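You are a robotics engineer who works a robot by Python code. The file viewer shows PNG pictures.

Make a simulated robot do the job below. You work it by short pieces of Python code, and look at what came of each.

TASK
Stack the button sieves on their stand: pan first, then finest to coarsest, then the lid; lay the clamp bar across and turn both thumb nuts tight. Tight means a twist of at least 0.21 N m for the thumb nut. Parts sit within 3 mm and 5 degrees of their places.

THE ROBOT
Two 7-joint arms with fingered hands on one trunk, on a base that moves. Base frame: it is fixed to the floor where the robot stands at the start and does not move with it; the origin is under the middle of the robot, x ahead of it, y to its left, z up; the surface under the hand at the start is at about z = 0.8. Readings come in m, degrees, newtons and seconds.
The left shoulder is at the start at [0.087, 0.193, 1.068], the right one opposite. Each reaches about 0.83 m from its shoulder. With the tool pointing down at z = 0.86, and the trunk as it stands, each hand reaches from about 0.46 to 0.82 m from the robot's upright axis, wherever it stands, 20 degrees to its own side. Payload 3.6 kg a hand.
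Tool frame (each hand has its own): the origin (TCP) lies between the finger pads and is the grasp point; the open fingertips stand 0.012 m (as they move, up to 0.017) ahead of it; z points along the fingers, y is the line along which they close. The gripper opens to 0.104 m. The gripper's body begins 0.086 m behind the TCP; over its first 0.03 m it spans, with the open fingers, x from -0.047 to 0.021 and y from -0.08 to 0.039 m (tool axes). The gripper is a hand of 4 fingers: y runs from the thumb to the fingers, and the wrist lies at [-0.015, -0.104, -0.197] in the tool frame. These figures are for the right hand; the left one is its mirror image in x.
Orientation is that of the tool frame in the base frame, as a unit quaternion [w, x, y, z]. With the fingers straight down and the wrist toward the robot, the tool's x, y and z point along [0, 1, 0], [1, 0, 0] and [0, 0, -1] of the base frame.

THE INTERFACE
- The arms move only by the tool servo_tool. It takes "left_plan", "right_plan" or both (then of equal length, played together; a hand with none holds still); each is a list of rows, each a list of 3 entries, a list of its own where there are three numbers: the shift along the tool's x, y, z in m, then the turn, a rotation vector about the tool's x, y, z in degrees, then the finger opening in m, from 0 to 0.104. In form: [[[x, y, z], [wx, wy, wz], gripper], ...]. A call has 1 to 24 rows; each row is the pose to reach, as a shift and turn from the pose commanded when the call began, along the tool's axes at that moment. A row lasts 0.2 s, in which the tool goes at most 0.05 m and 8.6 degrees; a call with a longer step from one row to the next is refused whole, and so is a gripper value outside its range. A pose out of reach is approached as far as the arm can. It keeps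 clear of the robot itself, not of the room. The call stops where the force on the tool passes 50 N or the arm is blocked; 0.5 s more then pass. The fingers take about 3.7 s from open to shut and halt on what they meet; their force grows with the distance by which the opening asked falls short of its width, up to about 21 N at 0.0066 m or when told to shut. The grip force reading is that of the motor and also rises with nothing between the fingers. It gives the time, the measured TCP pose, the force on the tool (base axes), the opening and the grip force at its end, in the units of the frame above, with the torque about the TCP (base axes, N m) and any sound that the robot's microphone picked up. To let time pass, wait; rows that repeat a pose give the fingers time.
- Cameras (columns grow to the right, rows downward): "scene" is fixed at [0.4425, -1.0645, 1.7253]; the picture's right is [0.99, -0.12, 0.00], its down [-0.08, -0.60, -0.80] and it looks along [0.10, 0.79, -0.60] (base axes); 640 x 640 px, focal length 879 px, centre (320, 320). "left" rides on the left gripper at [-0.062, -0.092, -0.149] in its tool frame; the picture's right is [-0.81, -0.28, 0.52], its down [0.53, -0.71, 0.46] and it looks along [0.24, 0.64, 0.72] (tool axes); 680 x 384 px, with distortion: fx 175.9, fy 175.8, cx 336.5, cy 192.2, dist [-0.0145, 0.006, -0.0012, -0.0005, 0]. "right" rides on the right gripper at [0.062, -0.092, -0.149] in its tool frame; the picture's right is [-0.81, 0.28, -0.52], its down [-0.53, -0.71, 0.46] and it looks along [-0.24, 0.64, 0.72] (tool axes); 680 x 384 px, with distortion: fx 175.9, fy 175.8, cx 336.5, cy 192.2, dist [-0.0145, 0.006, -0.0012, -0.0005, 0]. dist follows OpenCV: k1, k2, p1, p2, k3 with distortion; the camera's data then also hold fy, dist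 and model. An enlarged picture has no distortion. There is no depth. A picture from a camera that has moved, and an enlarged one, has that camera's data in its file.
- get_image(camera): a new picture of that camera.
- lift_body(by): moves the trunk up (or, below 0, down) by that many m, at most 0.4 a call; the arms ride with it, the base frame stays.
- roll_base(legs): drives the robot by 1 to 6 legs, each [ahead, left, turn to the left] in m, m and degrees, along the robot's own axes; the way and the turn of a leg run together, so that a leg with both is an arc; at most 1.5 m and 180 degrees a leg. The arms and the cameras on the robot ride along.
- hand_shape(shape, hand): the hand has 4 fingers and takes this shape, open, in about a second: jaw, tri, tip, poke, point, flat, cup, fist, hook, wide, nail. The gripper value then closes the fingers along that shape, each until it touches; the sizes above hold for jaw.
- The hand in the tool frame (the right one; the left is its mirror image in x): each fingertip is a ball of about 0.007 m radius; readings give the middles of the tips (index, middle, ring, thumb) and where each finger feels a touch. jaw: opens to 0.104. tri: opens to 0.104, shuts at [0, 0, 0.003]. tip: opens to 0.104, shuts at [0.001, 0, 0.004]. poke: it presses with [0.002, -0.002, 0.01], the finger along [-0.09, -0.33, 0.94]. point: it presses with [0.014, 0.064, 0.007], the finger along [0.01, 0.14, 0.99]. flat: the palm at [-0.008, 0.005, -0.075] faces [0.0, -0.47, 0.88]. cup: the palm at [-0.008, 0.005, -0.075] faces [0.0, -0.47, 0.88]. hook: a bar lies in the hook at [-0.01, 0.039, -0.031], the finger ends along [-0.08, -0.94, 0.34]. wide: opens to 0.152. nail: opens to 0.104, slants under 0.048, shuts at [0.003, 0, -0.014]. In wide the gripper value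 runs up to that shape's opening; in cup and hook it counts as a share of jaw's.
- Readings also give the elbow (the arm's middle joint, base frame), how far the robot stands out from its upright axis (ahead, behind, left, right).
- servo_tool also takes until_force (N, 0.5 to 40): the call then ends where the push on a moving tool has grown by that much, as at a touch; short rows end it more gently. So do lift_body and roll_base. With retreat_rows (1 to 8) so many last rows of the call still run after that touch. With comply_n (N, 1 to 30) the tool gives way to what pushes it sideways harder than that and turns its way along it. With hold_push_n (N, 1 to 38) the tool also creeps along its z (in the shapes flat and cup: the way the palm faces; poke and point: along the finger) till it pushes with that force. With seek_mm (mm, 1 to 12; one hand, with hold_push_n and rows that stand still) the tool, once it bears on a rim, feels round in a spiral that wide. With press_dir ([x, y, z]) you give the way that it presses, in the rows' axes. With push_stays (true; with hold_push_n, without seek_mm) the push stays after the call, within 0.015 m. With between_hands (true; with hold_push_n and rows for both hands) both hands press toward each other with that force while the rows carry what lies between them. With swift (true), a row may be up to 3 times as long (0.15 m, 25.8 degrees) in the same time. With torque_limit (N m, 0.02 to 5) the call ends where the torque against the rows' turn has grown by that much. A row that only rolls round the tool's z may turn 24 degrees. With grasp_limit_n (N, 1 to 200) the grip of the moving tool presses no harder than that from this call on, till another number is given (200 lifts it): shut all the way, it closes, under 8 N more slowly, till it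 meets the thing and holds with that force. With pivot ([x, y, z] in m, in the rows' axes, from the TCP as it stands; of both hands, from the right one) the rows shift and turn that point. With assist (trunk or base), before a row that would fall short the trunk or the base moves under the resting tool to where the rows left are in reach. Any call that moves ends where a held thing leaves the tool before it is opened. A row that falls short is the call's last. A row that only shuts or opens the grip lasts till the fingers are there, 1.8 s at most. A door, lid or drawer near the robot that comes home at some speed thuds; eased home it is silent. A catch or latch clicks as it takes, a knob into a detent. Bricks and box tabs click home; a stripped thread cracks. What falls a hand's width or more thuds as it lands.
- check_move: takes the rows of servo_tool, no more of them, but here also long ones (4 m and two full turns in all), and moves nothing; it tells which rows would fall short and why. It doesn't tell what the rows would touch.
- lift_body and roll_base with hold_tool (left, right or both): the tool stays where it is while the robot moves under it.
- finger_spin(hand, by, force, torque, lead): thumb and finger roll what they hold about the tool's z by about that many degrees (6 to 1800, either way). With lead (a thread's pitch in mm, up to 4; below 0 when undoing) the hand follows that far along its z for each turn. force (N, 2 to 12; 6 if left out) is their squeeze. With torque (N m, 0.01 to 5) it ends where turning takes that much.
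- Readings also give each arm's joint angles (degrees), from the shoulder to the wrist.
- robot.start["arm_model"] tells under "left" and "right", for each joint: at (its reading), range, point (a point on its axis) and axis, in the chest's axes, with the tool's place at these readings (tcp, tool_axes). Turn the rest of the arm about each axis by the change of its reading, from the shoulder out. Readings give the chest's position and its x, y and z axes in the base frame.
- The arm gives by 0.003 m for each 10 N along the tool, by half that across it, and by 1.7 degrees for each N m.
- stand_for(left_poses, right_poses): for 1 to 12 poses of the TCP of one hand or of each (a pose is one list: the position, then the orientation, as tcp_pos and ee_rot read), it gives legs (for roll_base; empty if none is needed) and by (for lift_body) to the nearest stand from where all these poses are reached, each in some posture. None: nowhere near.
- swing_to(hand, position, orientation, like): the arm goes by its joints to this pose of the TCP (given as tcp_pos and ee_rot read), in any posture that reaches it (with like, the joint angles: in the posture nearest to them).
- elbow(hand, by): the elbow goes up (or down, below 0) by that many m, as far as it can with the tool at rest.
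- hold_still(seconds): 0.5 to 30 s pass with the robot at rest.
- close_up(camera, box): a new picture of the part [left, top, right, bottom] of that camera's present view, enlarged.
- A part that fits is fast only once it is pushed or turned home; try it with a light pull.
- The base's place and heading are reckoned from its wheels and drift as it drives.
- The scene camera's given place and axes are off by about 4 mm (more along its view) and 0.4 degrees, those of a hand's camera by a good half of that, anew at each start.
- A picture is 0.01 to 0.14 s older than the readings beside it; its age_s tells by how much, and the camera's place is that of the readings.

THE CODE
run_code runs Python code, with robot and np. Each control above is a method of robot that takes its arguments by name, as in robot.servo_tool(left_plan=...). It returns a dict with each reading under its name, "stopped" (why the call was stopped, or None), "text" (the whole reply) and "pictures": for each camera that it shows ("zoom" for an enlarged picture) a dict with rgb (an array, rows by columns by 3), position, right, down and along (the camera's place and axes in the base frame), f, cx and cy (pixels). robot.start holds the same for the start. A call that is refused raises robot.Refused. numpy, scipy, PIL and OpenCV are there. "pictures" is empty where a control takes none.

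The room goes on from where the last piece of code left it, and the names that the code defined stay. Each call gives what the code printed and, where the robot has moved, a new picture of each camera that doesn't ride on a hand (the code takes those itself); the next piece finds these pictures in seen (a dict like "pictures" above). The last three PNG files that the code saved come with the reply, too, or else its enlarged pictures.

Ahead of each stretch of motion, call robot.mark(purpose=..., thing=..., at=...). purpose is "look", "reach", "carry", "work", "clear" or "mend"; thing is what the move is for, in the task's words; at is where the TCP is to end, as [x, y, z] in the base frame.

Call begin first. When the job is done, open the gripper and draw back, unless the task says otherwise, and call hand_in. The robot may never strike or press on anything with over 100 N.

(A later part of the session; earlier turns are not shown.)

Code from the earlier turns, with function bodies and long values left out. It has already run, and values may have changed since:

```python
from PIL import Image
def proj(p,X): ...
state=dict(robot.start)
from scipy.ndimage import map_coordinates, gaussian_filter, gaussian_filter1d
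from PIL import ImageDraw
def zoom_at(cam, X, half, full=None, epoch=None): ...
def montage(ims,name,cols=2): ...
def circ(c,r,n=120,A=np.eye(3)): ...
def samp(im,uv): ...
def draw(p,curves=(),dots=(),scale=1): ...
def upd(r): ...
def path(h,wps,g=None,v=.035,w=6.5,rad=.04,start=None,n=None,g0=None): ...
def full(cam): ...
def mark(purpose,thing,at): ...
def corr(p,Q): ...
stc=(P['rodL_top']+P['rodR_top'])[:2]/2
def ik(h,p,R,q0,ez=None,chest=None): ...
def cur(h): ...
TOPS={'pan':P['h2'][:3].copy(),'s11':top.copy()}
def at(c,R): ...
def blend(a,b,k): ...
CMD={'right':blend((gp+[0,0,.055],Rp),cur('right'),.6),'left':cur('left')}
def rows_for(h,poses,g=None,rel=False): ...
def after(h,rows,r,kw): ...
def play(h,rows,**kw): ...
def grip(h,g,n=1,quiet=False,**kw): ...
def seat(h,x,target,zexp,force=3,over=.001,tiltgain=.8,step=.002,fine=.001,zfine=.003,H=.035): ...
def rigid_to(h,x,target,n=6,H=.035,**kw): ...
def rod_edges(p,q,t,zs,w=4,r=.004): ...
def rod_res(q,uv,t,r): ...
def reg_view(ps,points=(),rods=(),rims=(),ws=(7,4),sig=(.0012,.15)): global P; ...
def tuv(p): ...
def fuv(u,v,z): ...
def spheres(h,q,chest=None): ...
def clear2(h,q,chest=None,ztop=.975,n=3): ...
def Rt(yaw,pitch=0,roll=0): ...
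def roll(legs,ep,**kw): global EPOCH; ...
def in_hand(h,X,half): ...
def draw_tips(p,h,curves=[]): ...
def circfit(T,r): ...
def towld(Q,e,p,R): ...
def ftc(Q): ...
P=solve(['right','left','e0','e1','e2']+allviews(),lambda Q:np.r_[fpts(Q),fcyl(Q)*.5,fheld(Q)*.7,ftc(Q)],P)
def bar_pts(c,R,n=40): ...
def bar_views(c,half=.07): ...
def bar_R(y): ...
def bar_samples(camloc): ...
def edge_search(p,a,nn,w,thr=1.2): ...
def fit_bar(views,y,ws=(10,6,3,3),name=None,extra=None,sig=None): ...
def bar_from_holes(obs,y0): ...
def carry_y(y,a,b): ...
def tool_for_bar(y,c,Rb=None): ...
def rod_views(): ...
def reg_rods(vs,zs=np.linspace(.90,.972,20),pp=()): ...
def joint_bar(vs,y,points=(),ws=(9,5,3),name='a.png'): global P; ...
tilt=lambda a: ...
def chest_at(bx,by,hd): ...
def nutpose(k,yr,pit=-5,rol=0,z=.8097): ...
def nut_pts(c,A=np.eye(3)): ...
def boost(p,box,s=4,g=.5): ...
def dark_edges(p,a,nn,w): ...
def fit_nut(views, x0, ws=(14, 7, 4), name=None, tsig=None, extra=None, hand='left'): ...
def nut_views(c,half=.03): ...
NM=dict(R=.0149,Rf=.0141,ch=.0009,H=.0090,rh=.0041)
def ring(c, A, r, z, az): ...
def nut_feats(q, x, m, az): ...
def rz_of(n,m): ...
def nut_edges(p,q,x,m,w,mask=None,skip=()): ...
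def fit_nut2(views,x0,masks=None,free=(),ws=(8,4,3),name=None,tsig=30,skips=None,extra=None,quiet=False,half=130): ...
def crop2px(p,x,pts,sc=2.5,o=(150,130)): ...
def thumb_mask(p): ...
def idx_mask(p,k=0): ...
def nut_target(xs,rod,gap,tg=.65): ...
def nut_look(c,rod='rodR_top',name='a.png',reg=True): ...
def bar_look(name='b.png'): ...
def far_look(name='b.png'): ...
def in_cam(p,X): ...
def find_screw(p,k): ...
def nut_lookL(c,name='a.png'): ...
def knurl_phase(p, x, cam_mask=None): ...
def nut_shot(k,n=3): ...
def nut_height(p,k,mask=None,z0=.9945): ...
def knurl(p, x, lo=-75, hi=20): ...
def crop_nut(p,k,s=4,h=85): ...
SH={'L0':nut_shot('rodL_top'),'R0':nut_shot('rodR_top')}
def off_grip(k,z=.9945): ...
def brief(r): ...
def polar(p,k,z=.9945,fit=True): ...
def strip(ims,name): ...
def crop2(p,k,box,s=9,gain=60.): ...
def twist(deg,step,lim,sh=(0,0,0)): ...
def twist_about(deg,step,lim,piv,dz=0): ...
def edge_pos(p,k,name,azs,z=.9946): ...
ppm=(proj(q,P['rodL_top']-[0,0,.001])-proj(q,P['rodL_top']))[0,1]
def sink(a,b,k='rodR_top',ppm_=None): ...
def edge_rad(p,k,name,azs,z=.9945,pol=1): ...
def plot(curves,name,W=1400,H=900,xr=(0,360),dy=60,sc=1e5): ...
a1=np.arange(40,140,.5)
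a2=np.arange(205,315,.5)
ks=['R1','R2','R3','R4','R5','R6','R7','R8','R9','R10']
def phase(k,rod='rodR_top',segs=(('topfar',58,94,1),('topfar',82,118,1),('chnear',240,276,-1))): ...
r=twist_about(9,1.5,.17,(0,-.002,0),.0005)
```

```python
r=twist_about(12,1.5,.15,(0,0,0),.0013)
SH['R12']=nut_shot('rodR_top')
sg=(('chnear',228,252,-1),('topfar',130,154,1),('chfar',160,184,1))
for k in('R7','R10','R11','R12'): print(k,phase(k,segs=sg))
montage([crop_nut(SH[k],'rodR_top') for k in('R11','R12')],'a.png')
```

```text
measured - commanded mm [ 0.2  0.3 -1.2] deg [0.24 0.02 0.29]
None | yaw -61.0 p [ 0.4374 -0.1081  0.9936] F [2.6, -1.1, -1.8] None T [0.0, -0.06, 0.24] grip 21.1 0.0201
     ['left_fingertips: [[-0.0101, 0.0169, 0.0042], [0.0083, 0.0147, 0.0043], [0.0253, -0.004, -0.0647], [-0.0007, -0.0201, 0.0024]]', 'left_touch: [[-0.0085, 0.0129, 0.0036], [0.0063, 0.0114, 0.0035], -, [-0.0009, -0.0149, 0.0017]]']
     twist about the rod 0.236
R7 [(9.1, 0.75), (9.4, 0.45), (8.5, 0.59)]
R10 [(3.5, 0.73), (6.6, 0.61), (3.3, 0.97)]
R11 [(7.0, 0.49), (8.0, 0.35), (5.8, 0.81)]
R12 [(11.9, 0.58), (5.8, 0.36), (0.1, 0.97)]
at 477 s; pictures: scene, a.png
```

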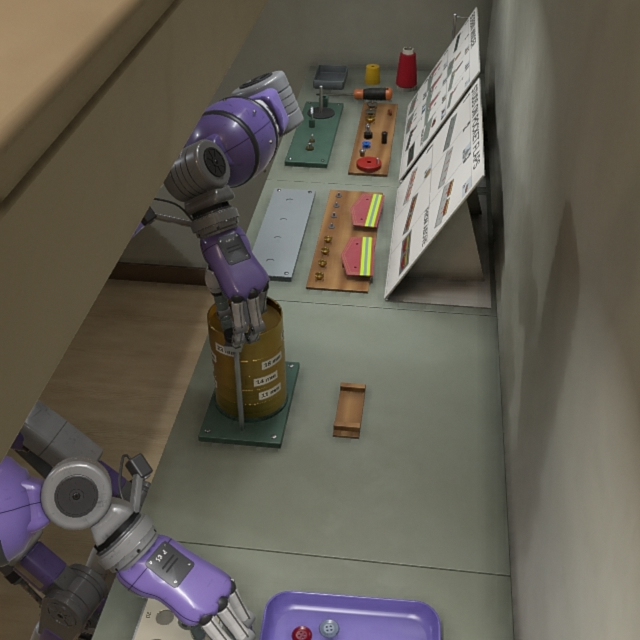

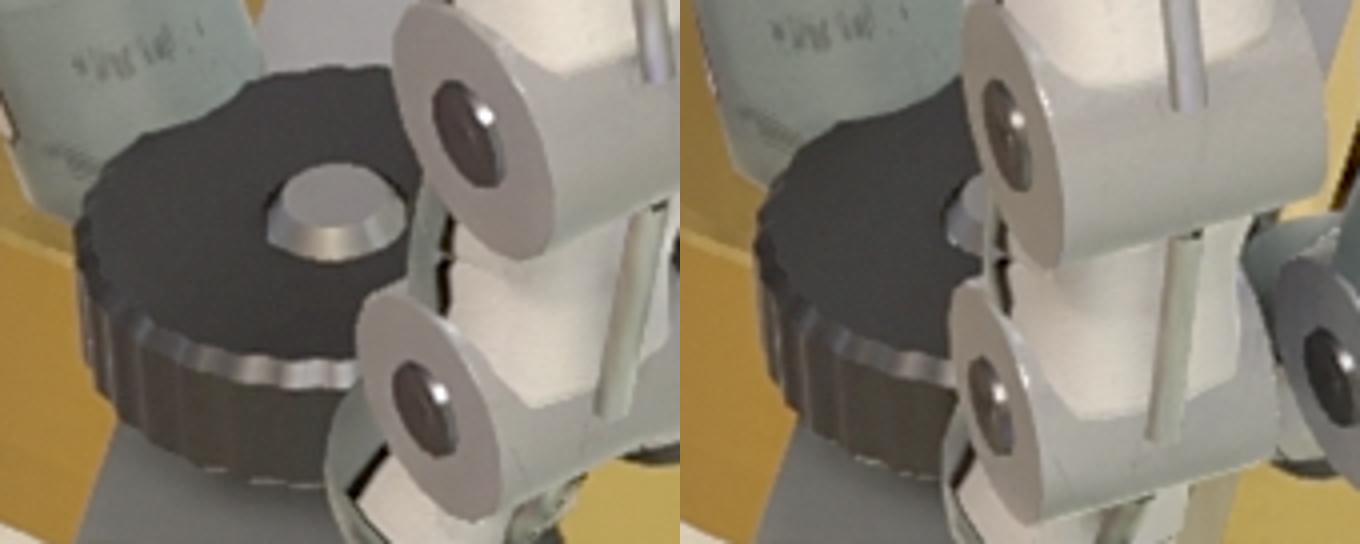

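```python
def restroke(rod,yaw,z=.9938,off=(-.0003,.0003,0),pit=0):
    pc,Rc_=CMD['left']; Rn_=Rt(yaw,pit); t=np.r_[P[rod][:2],z]-Rn_@np.array(off); c=np.r_[P[rod][:2],z]
    poses=[(pc,Rc_)]*2+path('left',[((c+t)/2+[0,0,.003],blend((pc,Rc_),(t,Rn_),.3)[1]),(t,Rn_)],w=7.6,start=(pc,Rc_))
    r=play('left',rows_for('left',poses,g=.042)); brief(r); return r
restroke('rodR_top',12)
SH['R13']=nut_shot('rodR_top'); sink('R7','R13'); sink('R1','R13'); print(phase('R13'))
off_grip('rodR_top',.9943)
```

```text
measured - commanded mm [-0.6  1.4  1.6] deg [-0.2   0.3  -0.32]
None | yaw 11.7 p [ 0.4348 -0.1075  0.9954] F [0.4, -0.5, -0.4] None T [0.01, -0.01, -0.01] grip 0.1 0.0435
     ['left_fingertips: [[-0.0091, 0.0284, 0.0037], [0.0086, 0.0283, 0.0041], [0.0246, -0.0066, -0.0553], [0.0004, -0.0296, 0.0032]]']
R7 -> R13 [(55, np.float64(0.102), 42, 46), (80, np.float64(0.088), 42, 43), (105, np.float64(0.173), 19, 23), (130, np.float64(0.034), 20, 22), (205, np.float64(0.072), 15, 14), (240, np.float64(0.315), 3, 2), (265, np.float64(0.133), 3, 3), (315, np.float64(-0.227), 32, 37)]
R1 -> R13 [(55, np.float64(0.264), 36, 46), (80, np.float64(0.268), 36, 43), (105, np.float64(0.309), 15, 23), (130, np.float64(0.175), 14, 22), (205, np.float64(0.229), 13, 14), (240, np.float64(0.057), 1, 2), (265, np.float64(0.853), 3, 3), (315, np.float64(0.203), 33, 37)]
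[(0.2, 0.95), (0.4, 0.92), (0.2, 0.91)]
nut top in tool by camera [-0.0012  0.0018  0.0006] [-0.0023  0.0002 -0.0021] by reading [-0.0018  0.0006  0.0011]
at 481 s; pictures: scene, b.png
```

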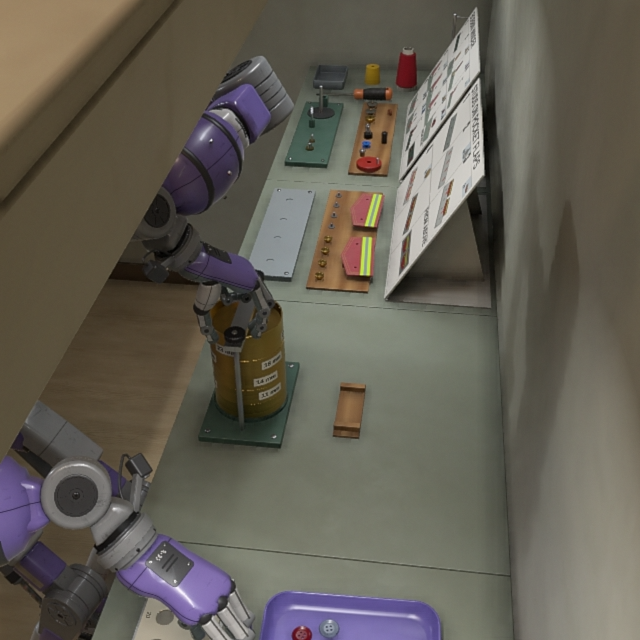

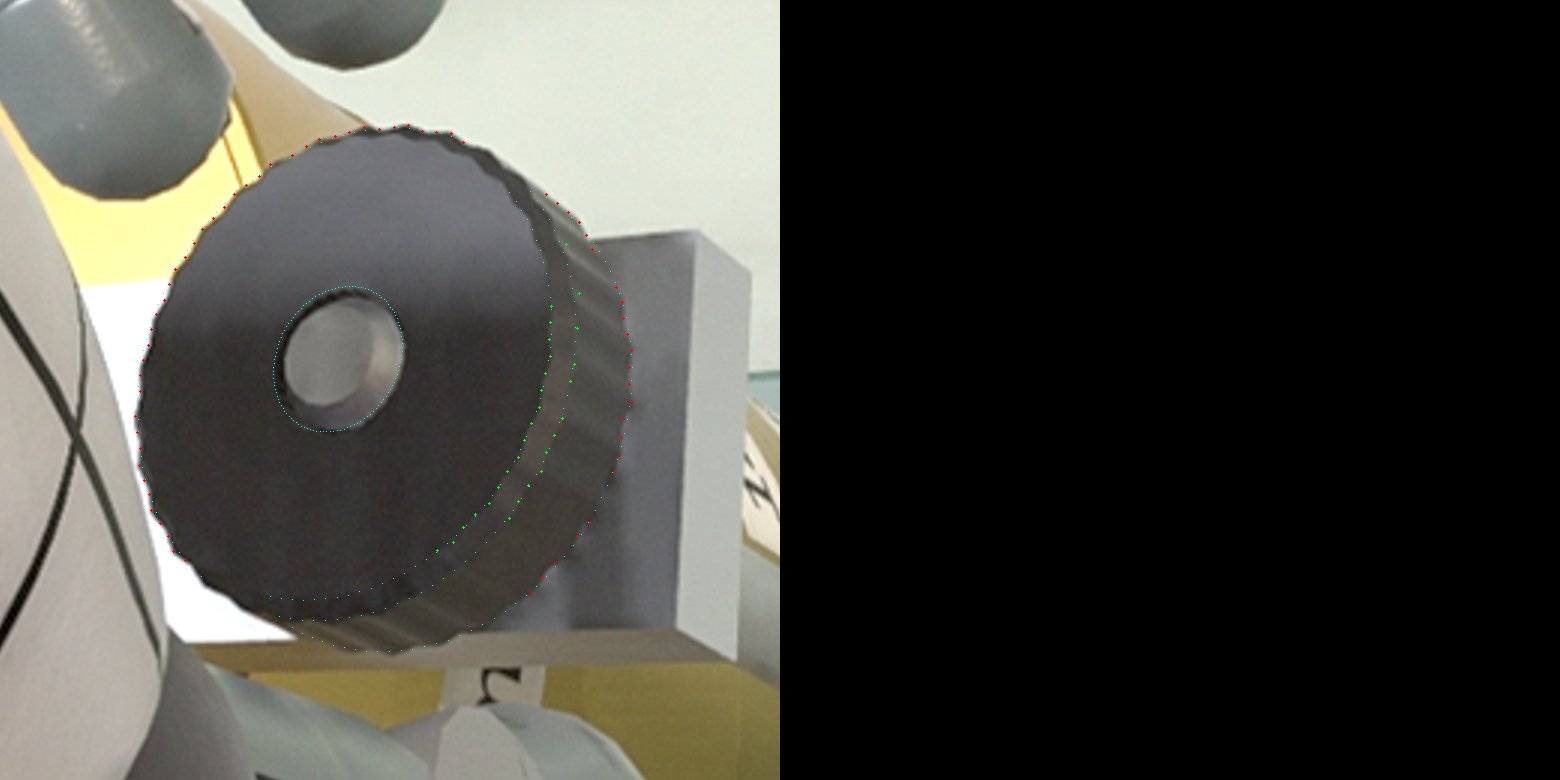

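```python
d=[-.0014,.0008,.0012]
r=play('left',[[d,[0,0,0],g] for g in [.036,0,0,0,0,0]],grasp_limit_n=200); brief(r)
CMD['left']=cur('left')
import io,contextlib
def log_twist(rod,n,step=5,goal=.31,segs=(('topfar',58,94,1),('topfar',82,118,1),('chnear',240,276,-1)),dz=0):
    hits=0
    SH['t']=nut_shot(rod,1); print('start',phase('t',rod,segs))
    for i in range(n):
        F=cur('left')[1].T@np.array(state['left_contact_force']); T=state['left_torque'][2]
        piv=(0,float(np.clip(F[0]*.0008,-.006,.006))+.002,0)
        with contextlib.redirect_stdout(io.StringIO()): r=twist_about(step,step/2,max(.05,.40-T),piv,dz)
        SH['t']=nut_shot(rod,1); t=np.array(r['left_fingertips']); p1,Rc=cur('left')
        Tz=r['left_torque'][2]+np.cross(p1-P[rod],r['left_contact_force'])[2]
        print('yaw %.1f z %.4f T %.2f'%(np.degrees(np.arctan2(Rc[1,1],Rc[0,1])),p1[2],Tz),'Ftool',(Rc.T@r['left_contact_force']).round(1),'grip',r['left_grip_force'],'tips x',(t[[0,1,3],0]*1000).round(1),phase('t',rod,segs),r['stopped'],[l for l in r['text'].split('\n') if 'sound' in l or 'crack' in l])
        hits=hits+1 if Tz>=goal else 0
        if hits>=2 or r['stopped'] or abs(t[3,0])>.008 or abs(t[0,0])>.015 or abs(t[1,0])>.015: break
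log_twist('rodR_top',11)
SH['R14']=nut_shot('rodR_top')
montage([crop_nut(SH[k],'rodR_top') for k in('R13','R14')],'a.png')
```

```text
measured - commanded mm [-0.1 -0.8 -1. ] deg [-0.2   0.11 -0.28]
None | yaw 11.6 p [ 0.4362 -0.1104  0.9922] F [-0.9, -0.8, 0.2] [-0.46, -0.48, -0.07] T [0.01, -0.03, -0.01] grip 14.3 0.0215
     ['left_fingertips: [[-0.0092, 0.018, 0.0034], [0.0088, 0.0174, 0.0029], [0.0252, -0.0048, -0.0642], [-0.0001, -0.0206, 0.0028]]', 'left_touch: [[-0.0055, 0.013, 0.0037], [0.0062, 0.0131, 0.0027], -, [0.0007, -0.0135, 0.0032]]']
start [(11.8, 0.94), (12.0, 0.93), (0.7, 0.84)]
yaw 7.1 z 0.9921 T 0.06 Ftool [-0.1  0.1 -0.6] grip 20.5 tips x [-9.2  9.3 -2.3] [(11.8, 0.94), (0.1, 0.93), (0.6, 0.83)] None []
yaw 1.9 z 0.9932 T 0.13 Ftool [-0.4 -3.  -0. ] grip 21.4 tips x [-9.2 10.3 -3.1] [(11.5, 0.92), (12.0, 0.91), (0.6, 0.82)] None []
yaw -2.8 z 0.9932 T 0.28 Ftool [ 1.9 -1.3  0. ] grip 20.8 tips x [-9.2  8.6 -3.9] [(11.0, 0.94), (11.4, 0.94), (11.9, 0.87)] None []
yaw -7.7 z 0.9932 T 0.32 Ftool [1.4 0.1 0.2] grip 20.9 tips x [-9.2 10.7 -3.9] [(10.6, 0.96), (11.0, 0.95), (11.3, 0.9)] None []
yaw -13.1 z 0.9920 T 0.24 Ftool [-7.8 -2.9  0.1] grip 20.9 tips x [-8.1  9.  -2.5] [(10.6, 0.95), (11.1, 0.95), (11.6, 0.91)] None []
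yaw -17.6 z 0.9923 T 0.33 Ftool [-7.6 -0.3  0.5] grip 20.7 tips x [-9.5  9.  -1.8] [(10.5, 0.96), (11.1, 0.94), (11.2, 0.87)] None []
yaw -22.6 z 0.9941 T 0.35 Ftool [-8.8 -0.7 -0.1] grip 21.0 tips x [-7.8  9.  -1.8] [(8.6, 0.92), (8.8, 0.94), (8.8, 0.83)] None []
at 489 s; pictures: scene, a.png
```

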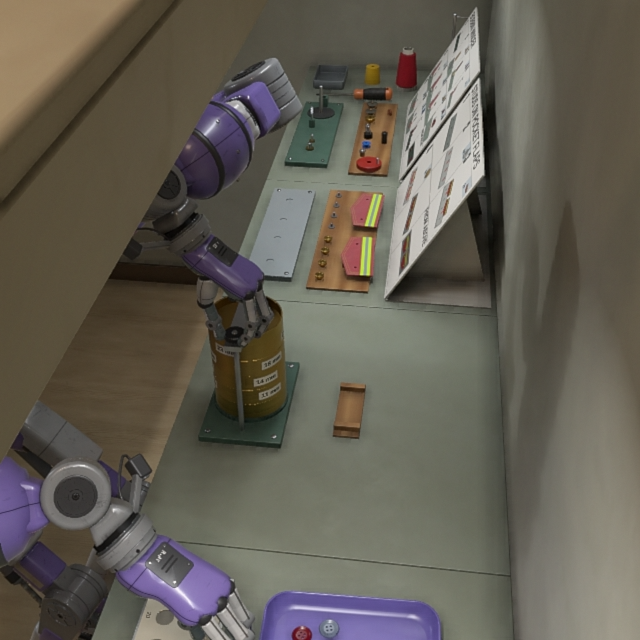

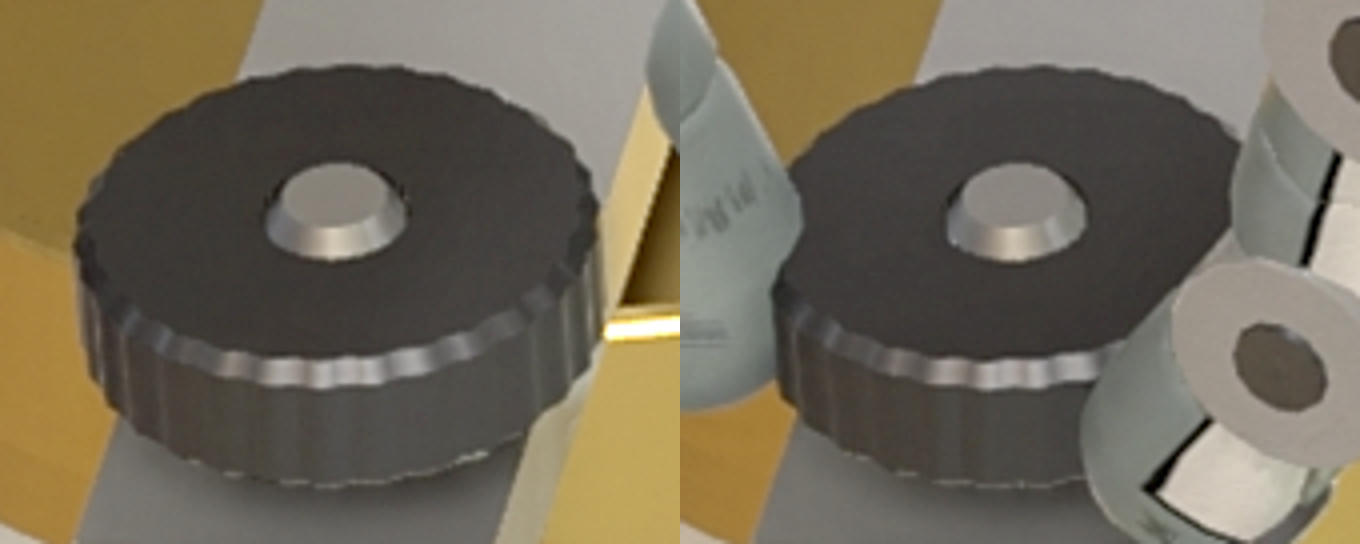

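```python
pc,Rc_=CMD['left']; c=np.r_[P['rodR_top'][:2],.9945]
park=np.array([.58,.15,1.07]); Rp=Rt(-25,0)
mark('clear','thumb nut',park)
wps=[(c+[0,0,.045],Rc_),(c+[.07,.08,.07],Rp),(park,Rp)]
poses=[(pc,Rc_)]*3+path('left',wps,v=.03,rad=.025,start=(pc,Rc_))
rows=rows_for('left',poses,g=.055)
t=robot.check_move(left_plan=rows)['text']; print(len(rows),t); assert t.startswith('every row')
q=np.array(state['left_joint angles']); worst=1
for p,R in poses:
    q,e,el=ik('left',p,R,q); worst=min(worst,clear2('left',q,ztop=.995,n=1)[0][0])
print(worst,q,el); assert worst>.03
r=play('left',rows); brief(r)
SH['R15']=nut_shot('rodR_top'); SH['L8']=nut_shot('rodL_top')
print('R',phase('R14'),phase('R15')); sink('R13','R15')
sgL=(('topfar',58,94,1),('topfar',40,76,1),('chnear',250,286,-1))
for k in('L0','L6','L8'): print(k,phase(k,'rodL_top',sgL))
sink('L0','L8','rodL_top',ppm); sink('L6','L8','rodL_top',ppm)
print((nut_height(SH['L8'],'rodL_top')[:3]-P['rodL_top'])*1000,(nut_height(SH['R15'],'rodR_top')[:3]-P['rodR_top'])*1000)
bar_look('b.png')
ps=zoom_at('scene',np.r_[stc,.90],.125); q=corr(ps,P)
draw(ps,[(proj(q,circ(t,P['Ro'][0],120)),'cyan') for t in (TOPS.values() if isinstance(TOPS,dict) else TOPS)],scale=2).save('a.png'); print(TOPS)
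```

```text
17 every row is in reach
left fingertips at the last pose, as now bent (base frame): [[0.592, 0.139, 1.068], [0.602, 0.153, 1.069], [0.589, 0.176, 1.137], [0.564, 0.157, 1.069]]
0.059 [158.  83. -83. 123.  92. -94.  41.] [0.404 0.433 1.108]
  measured - commanded mm [2.9 1.1 0.9] deg [ 0.16 -0.04 -0.06]
None | yaw -25.1 p [0.5829 0.1511 1.0709] F [0.8, 0.5, 0.4] None T [0.01, 0.01, -0.03] grip 0.0 0.0543
     ['left_fingertips: [[-0.0091, 0.0348, 0.0037], [0.0091, 0.0344, 0.004], [0.0247, -0.0068, -0.0557], [0.0004, -0.035, 0.0032]]']
R [(8.6, 0.93), (8.8, 0.94), (8.8, 0.84)] [(8.9, 0.96), (9.2, 0.94), (9.8, 0.95)]
R13 -> R15 [(55, np.float64(-0.019), 46, 40), (80, np.float64(-0.022), 43, 40), (105, np.float64(-0.065), 23, 20), (130, np.float64(0.045), 22, 19), (205, np.float64(0.013), 14, 13), (240, np.float64(-0.127), 2, 1), (265, np.float64(-0.358), 3, 3), (315, np.float64(0.145), 37, 34)]
L0 [(8.8, 0.85), (9.3, 0.67), (9.3, 0.93)]
L6 [(9.1, 0.82), (8.1, 0.85), (10.4, 0.46)]
L8 [(9.6, 0.88), (8.6, 0.85), (9.6, 0.93)]
L0 -> L8 [(55, np.float64(-0.024), 124, 108), (80, np.float64(-0.026), 124, 106), (105, np.float64(-0.069), 122, 100), (130, np.float64(-0.019), 126, 104), (205, np.float64(0.138), 9, 9), (240, np.float64(-0.476), 4, 2), (265, np.float64(-0.062), 4, 7), (315, np.float64(0.504), 1, 60)]
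L6 -> L8 [(55, np.float64(-0.048), 115, 108), (80, np.float64(-0.078), 112, 106), (105, np.float64(-0.767), 6, 100), (130, np.float64(0.044), 3, 104), (205, np.float64(0.027), 11, 9), (240, np.float64(-0.398), 5, 2), (265, np.float64(-0.134), 3, 7), (315, np.float64(0.008), 64, 60)]
[-0.0663  0.     -1.2426] [-0.117   0.     -1.3808]
{'pan': array([ 0.4541, -0.0397,  0.8464]), 's11': array([ 0.4543, -0.0404,  0.8742]), 's14': array([ 0.455 , -0.039 ,  0.9023]), 's18': array([ 0.4537, -0.0402,  0.9299]), 's23': array([ 0.4536, -0.0404,  0.9583]), 'lid': array([ 0.4531, -0.0403,  0.9738])}
at 495 s; pictures: scene, b.png, a.png
```

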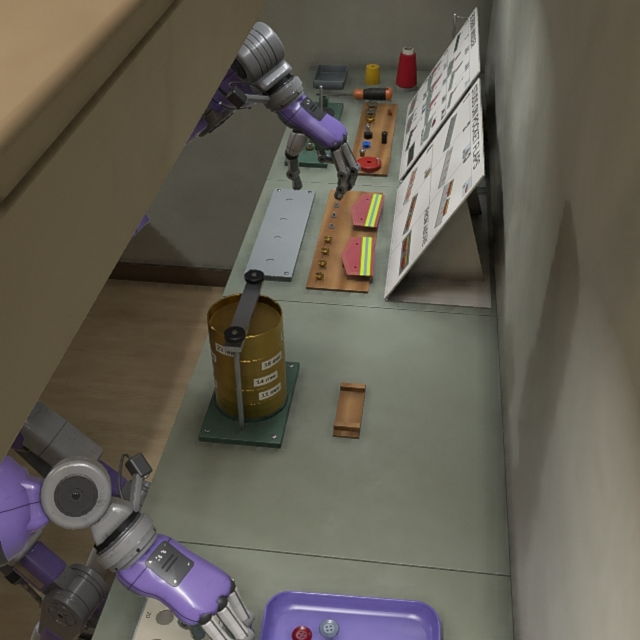

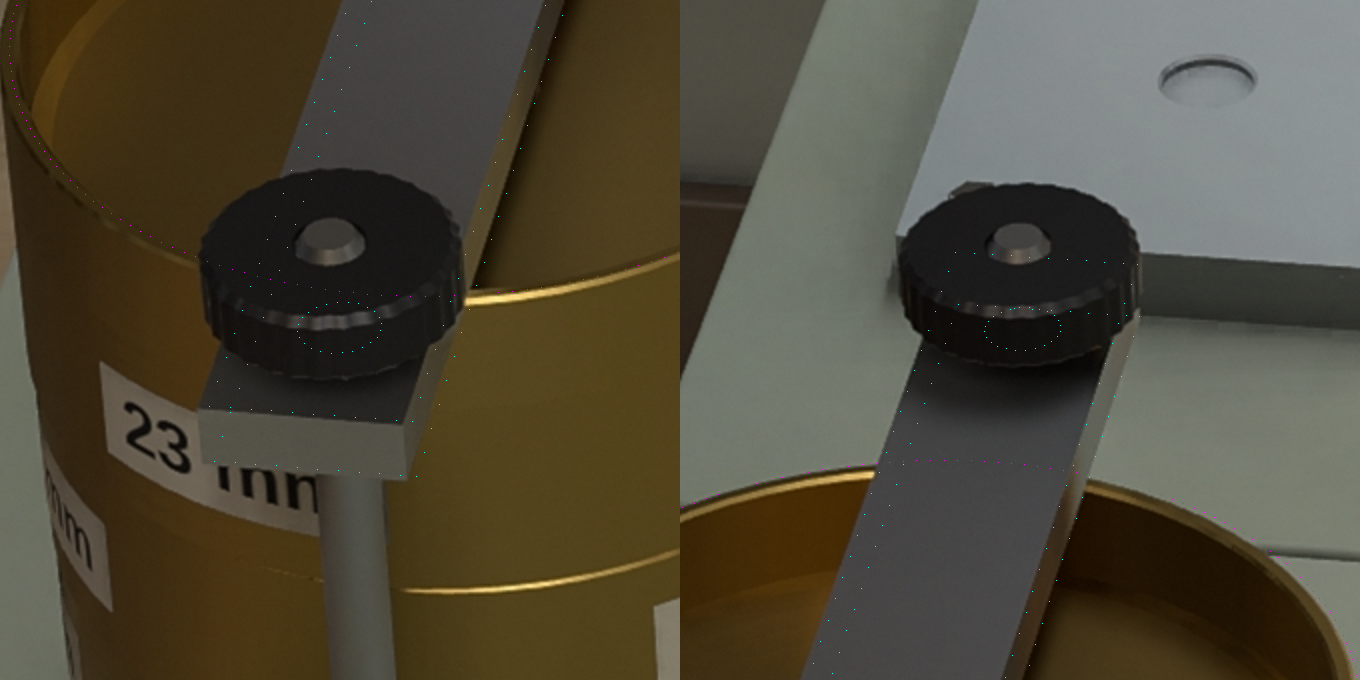

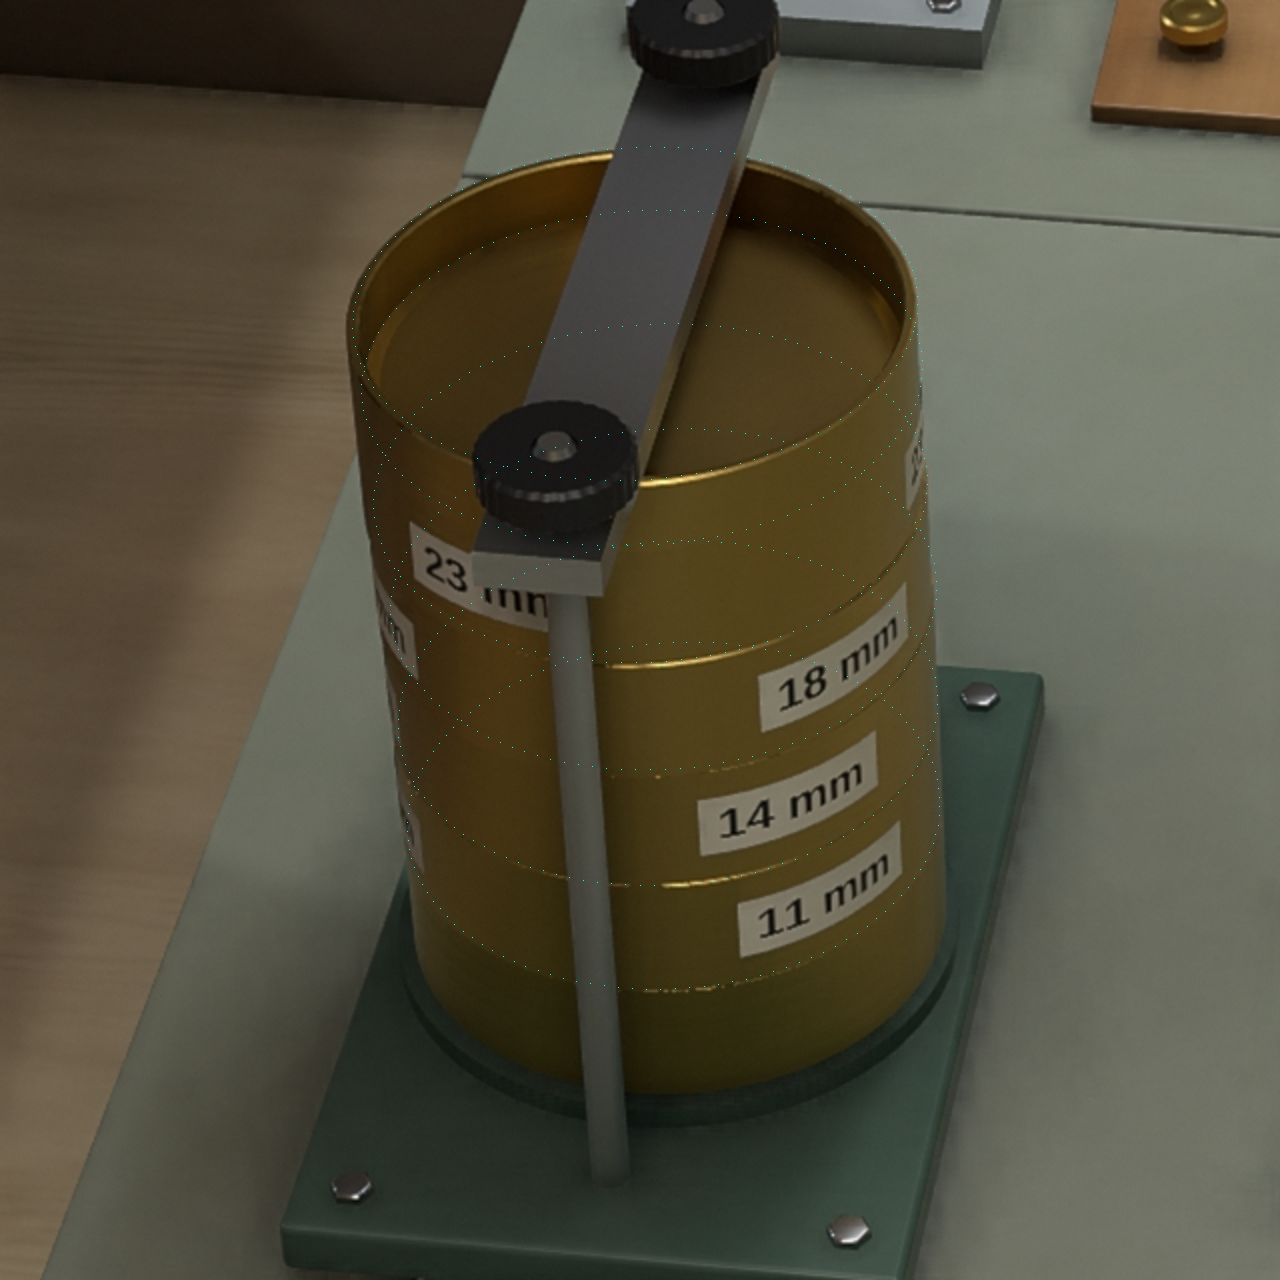

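```python
sgL=(('chnear',288,324,-1),('bot',315,339,1),('chfar',0,24,1),('topfar',20,44,1))
for k in('L2','L3','L4','L5','L6','L8'): print(k,phase(k,'rodL_top',sgL))
now=full('scene'); st=robot.start['pictures']['scene']
df=np.abs(gaussian_filter(now['rgb'].astype(float),(1,1,0))-gaussian_filter(st['rgb'].astype(float),(1,1,0)))
montage([st['rgb'],now['rgb'],np.clip(df*4,0,255).astype(np.uint8)],'a.png',3)
print(state['right_tcp_pos'],state['right_contact_force'],state['right_finger_gap'],state['left_tcp_pos'])
```

```text
L2 [(9.0, 0.47), (11.4, 0.78), (10.3, 0.95), (8.6, 0.29)]
L3 [(8.3, 0.38), (11.3, 0.76), (10.1, 0.89), (2.7, 0.25)]
L4 [(4.0, 0.12), (10.7, 0.76), (10.6, 0.94), (10.9, 0.11)]
L5 [(7.0, 0.41), (0.8, 0.87), (1.9, 0.65), (5.0, 0.49)]
L6 [(5.7, 0.25), (0.7, 0.8), (0.9, 0.68), (8.3, 0.27)]
L8 [(9.8, 0.77), (0.8, 0.74), (11.5, 0.98), (8.6, 0.39)]
[0.4013, -0.5151, 0.8961] [0.2, -0.5, 0.8] 0.0374 [0.5815, 0.1535, 1.0711]
at 495 s; pictures: a.png
```

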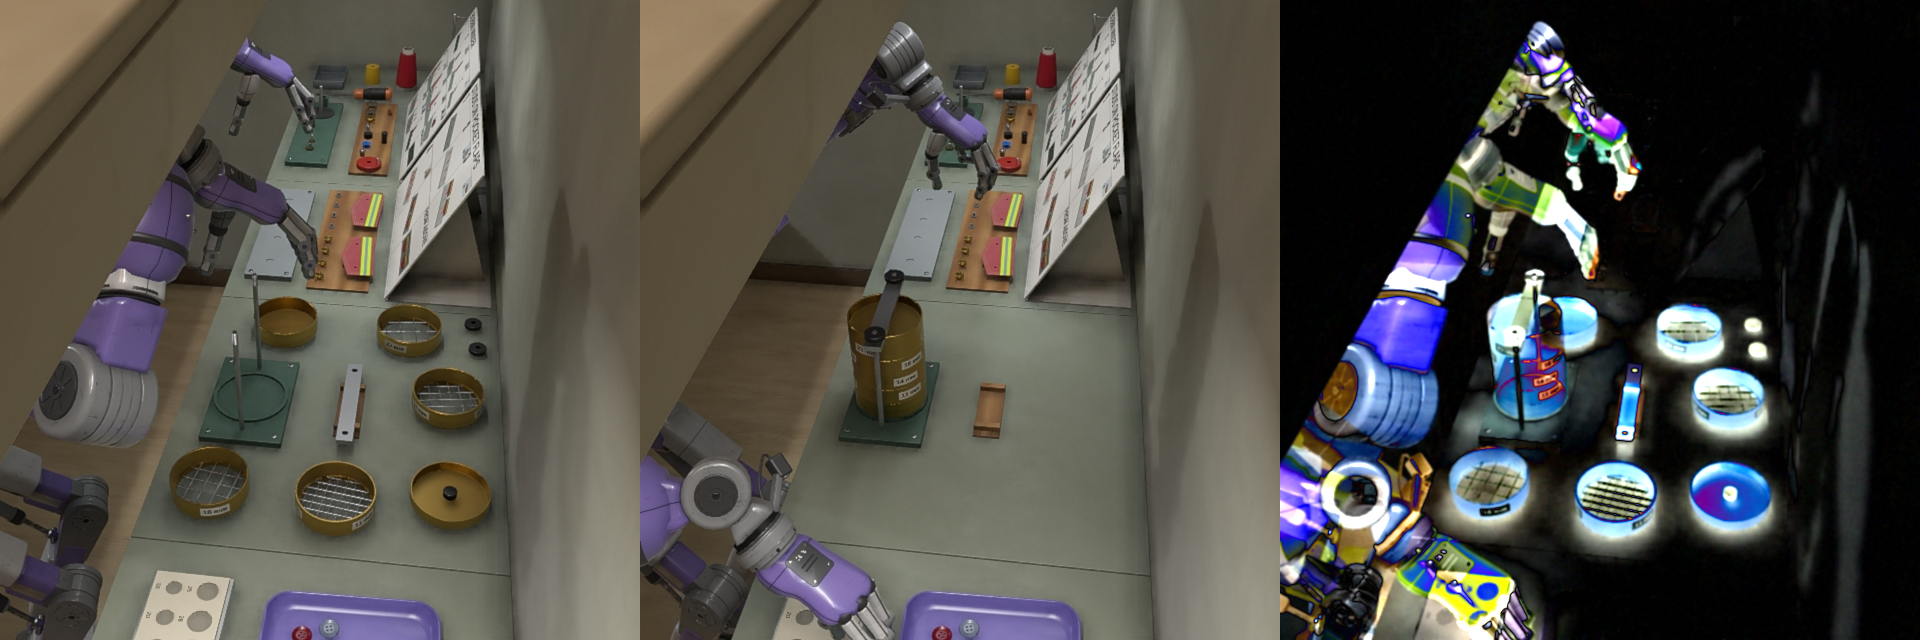

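Request:
hand_in()

```text
Handed in.
```

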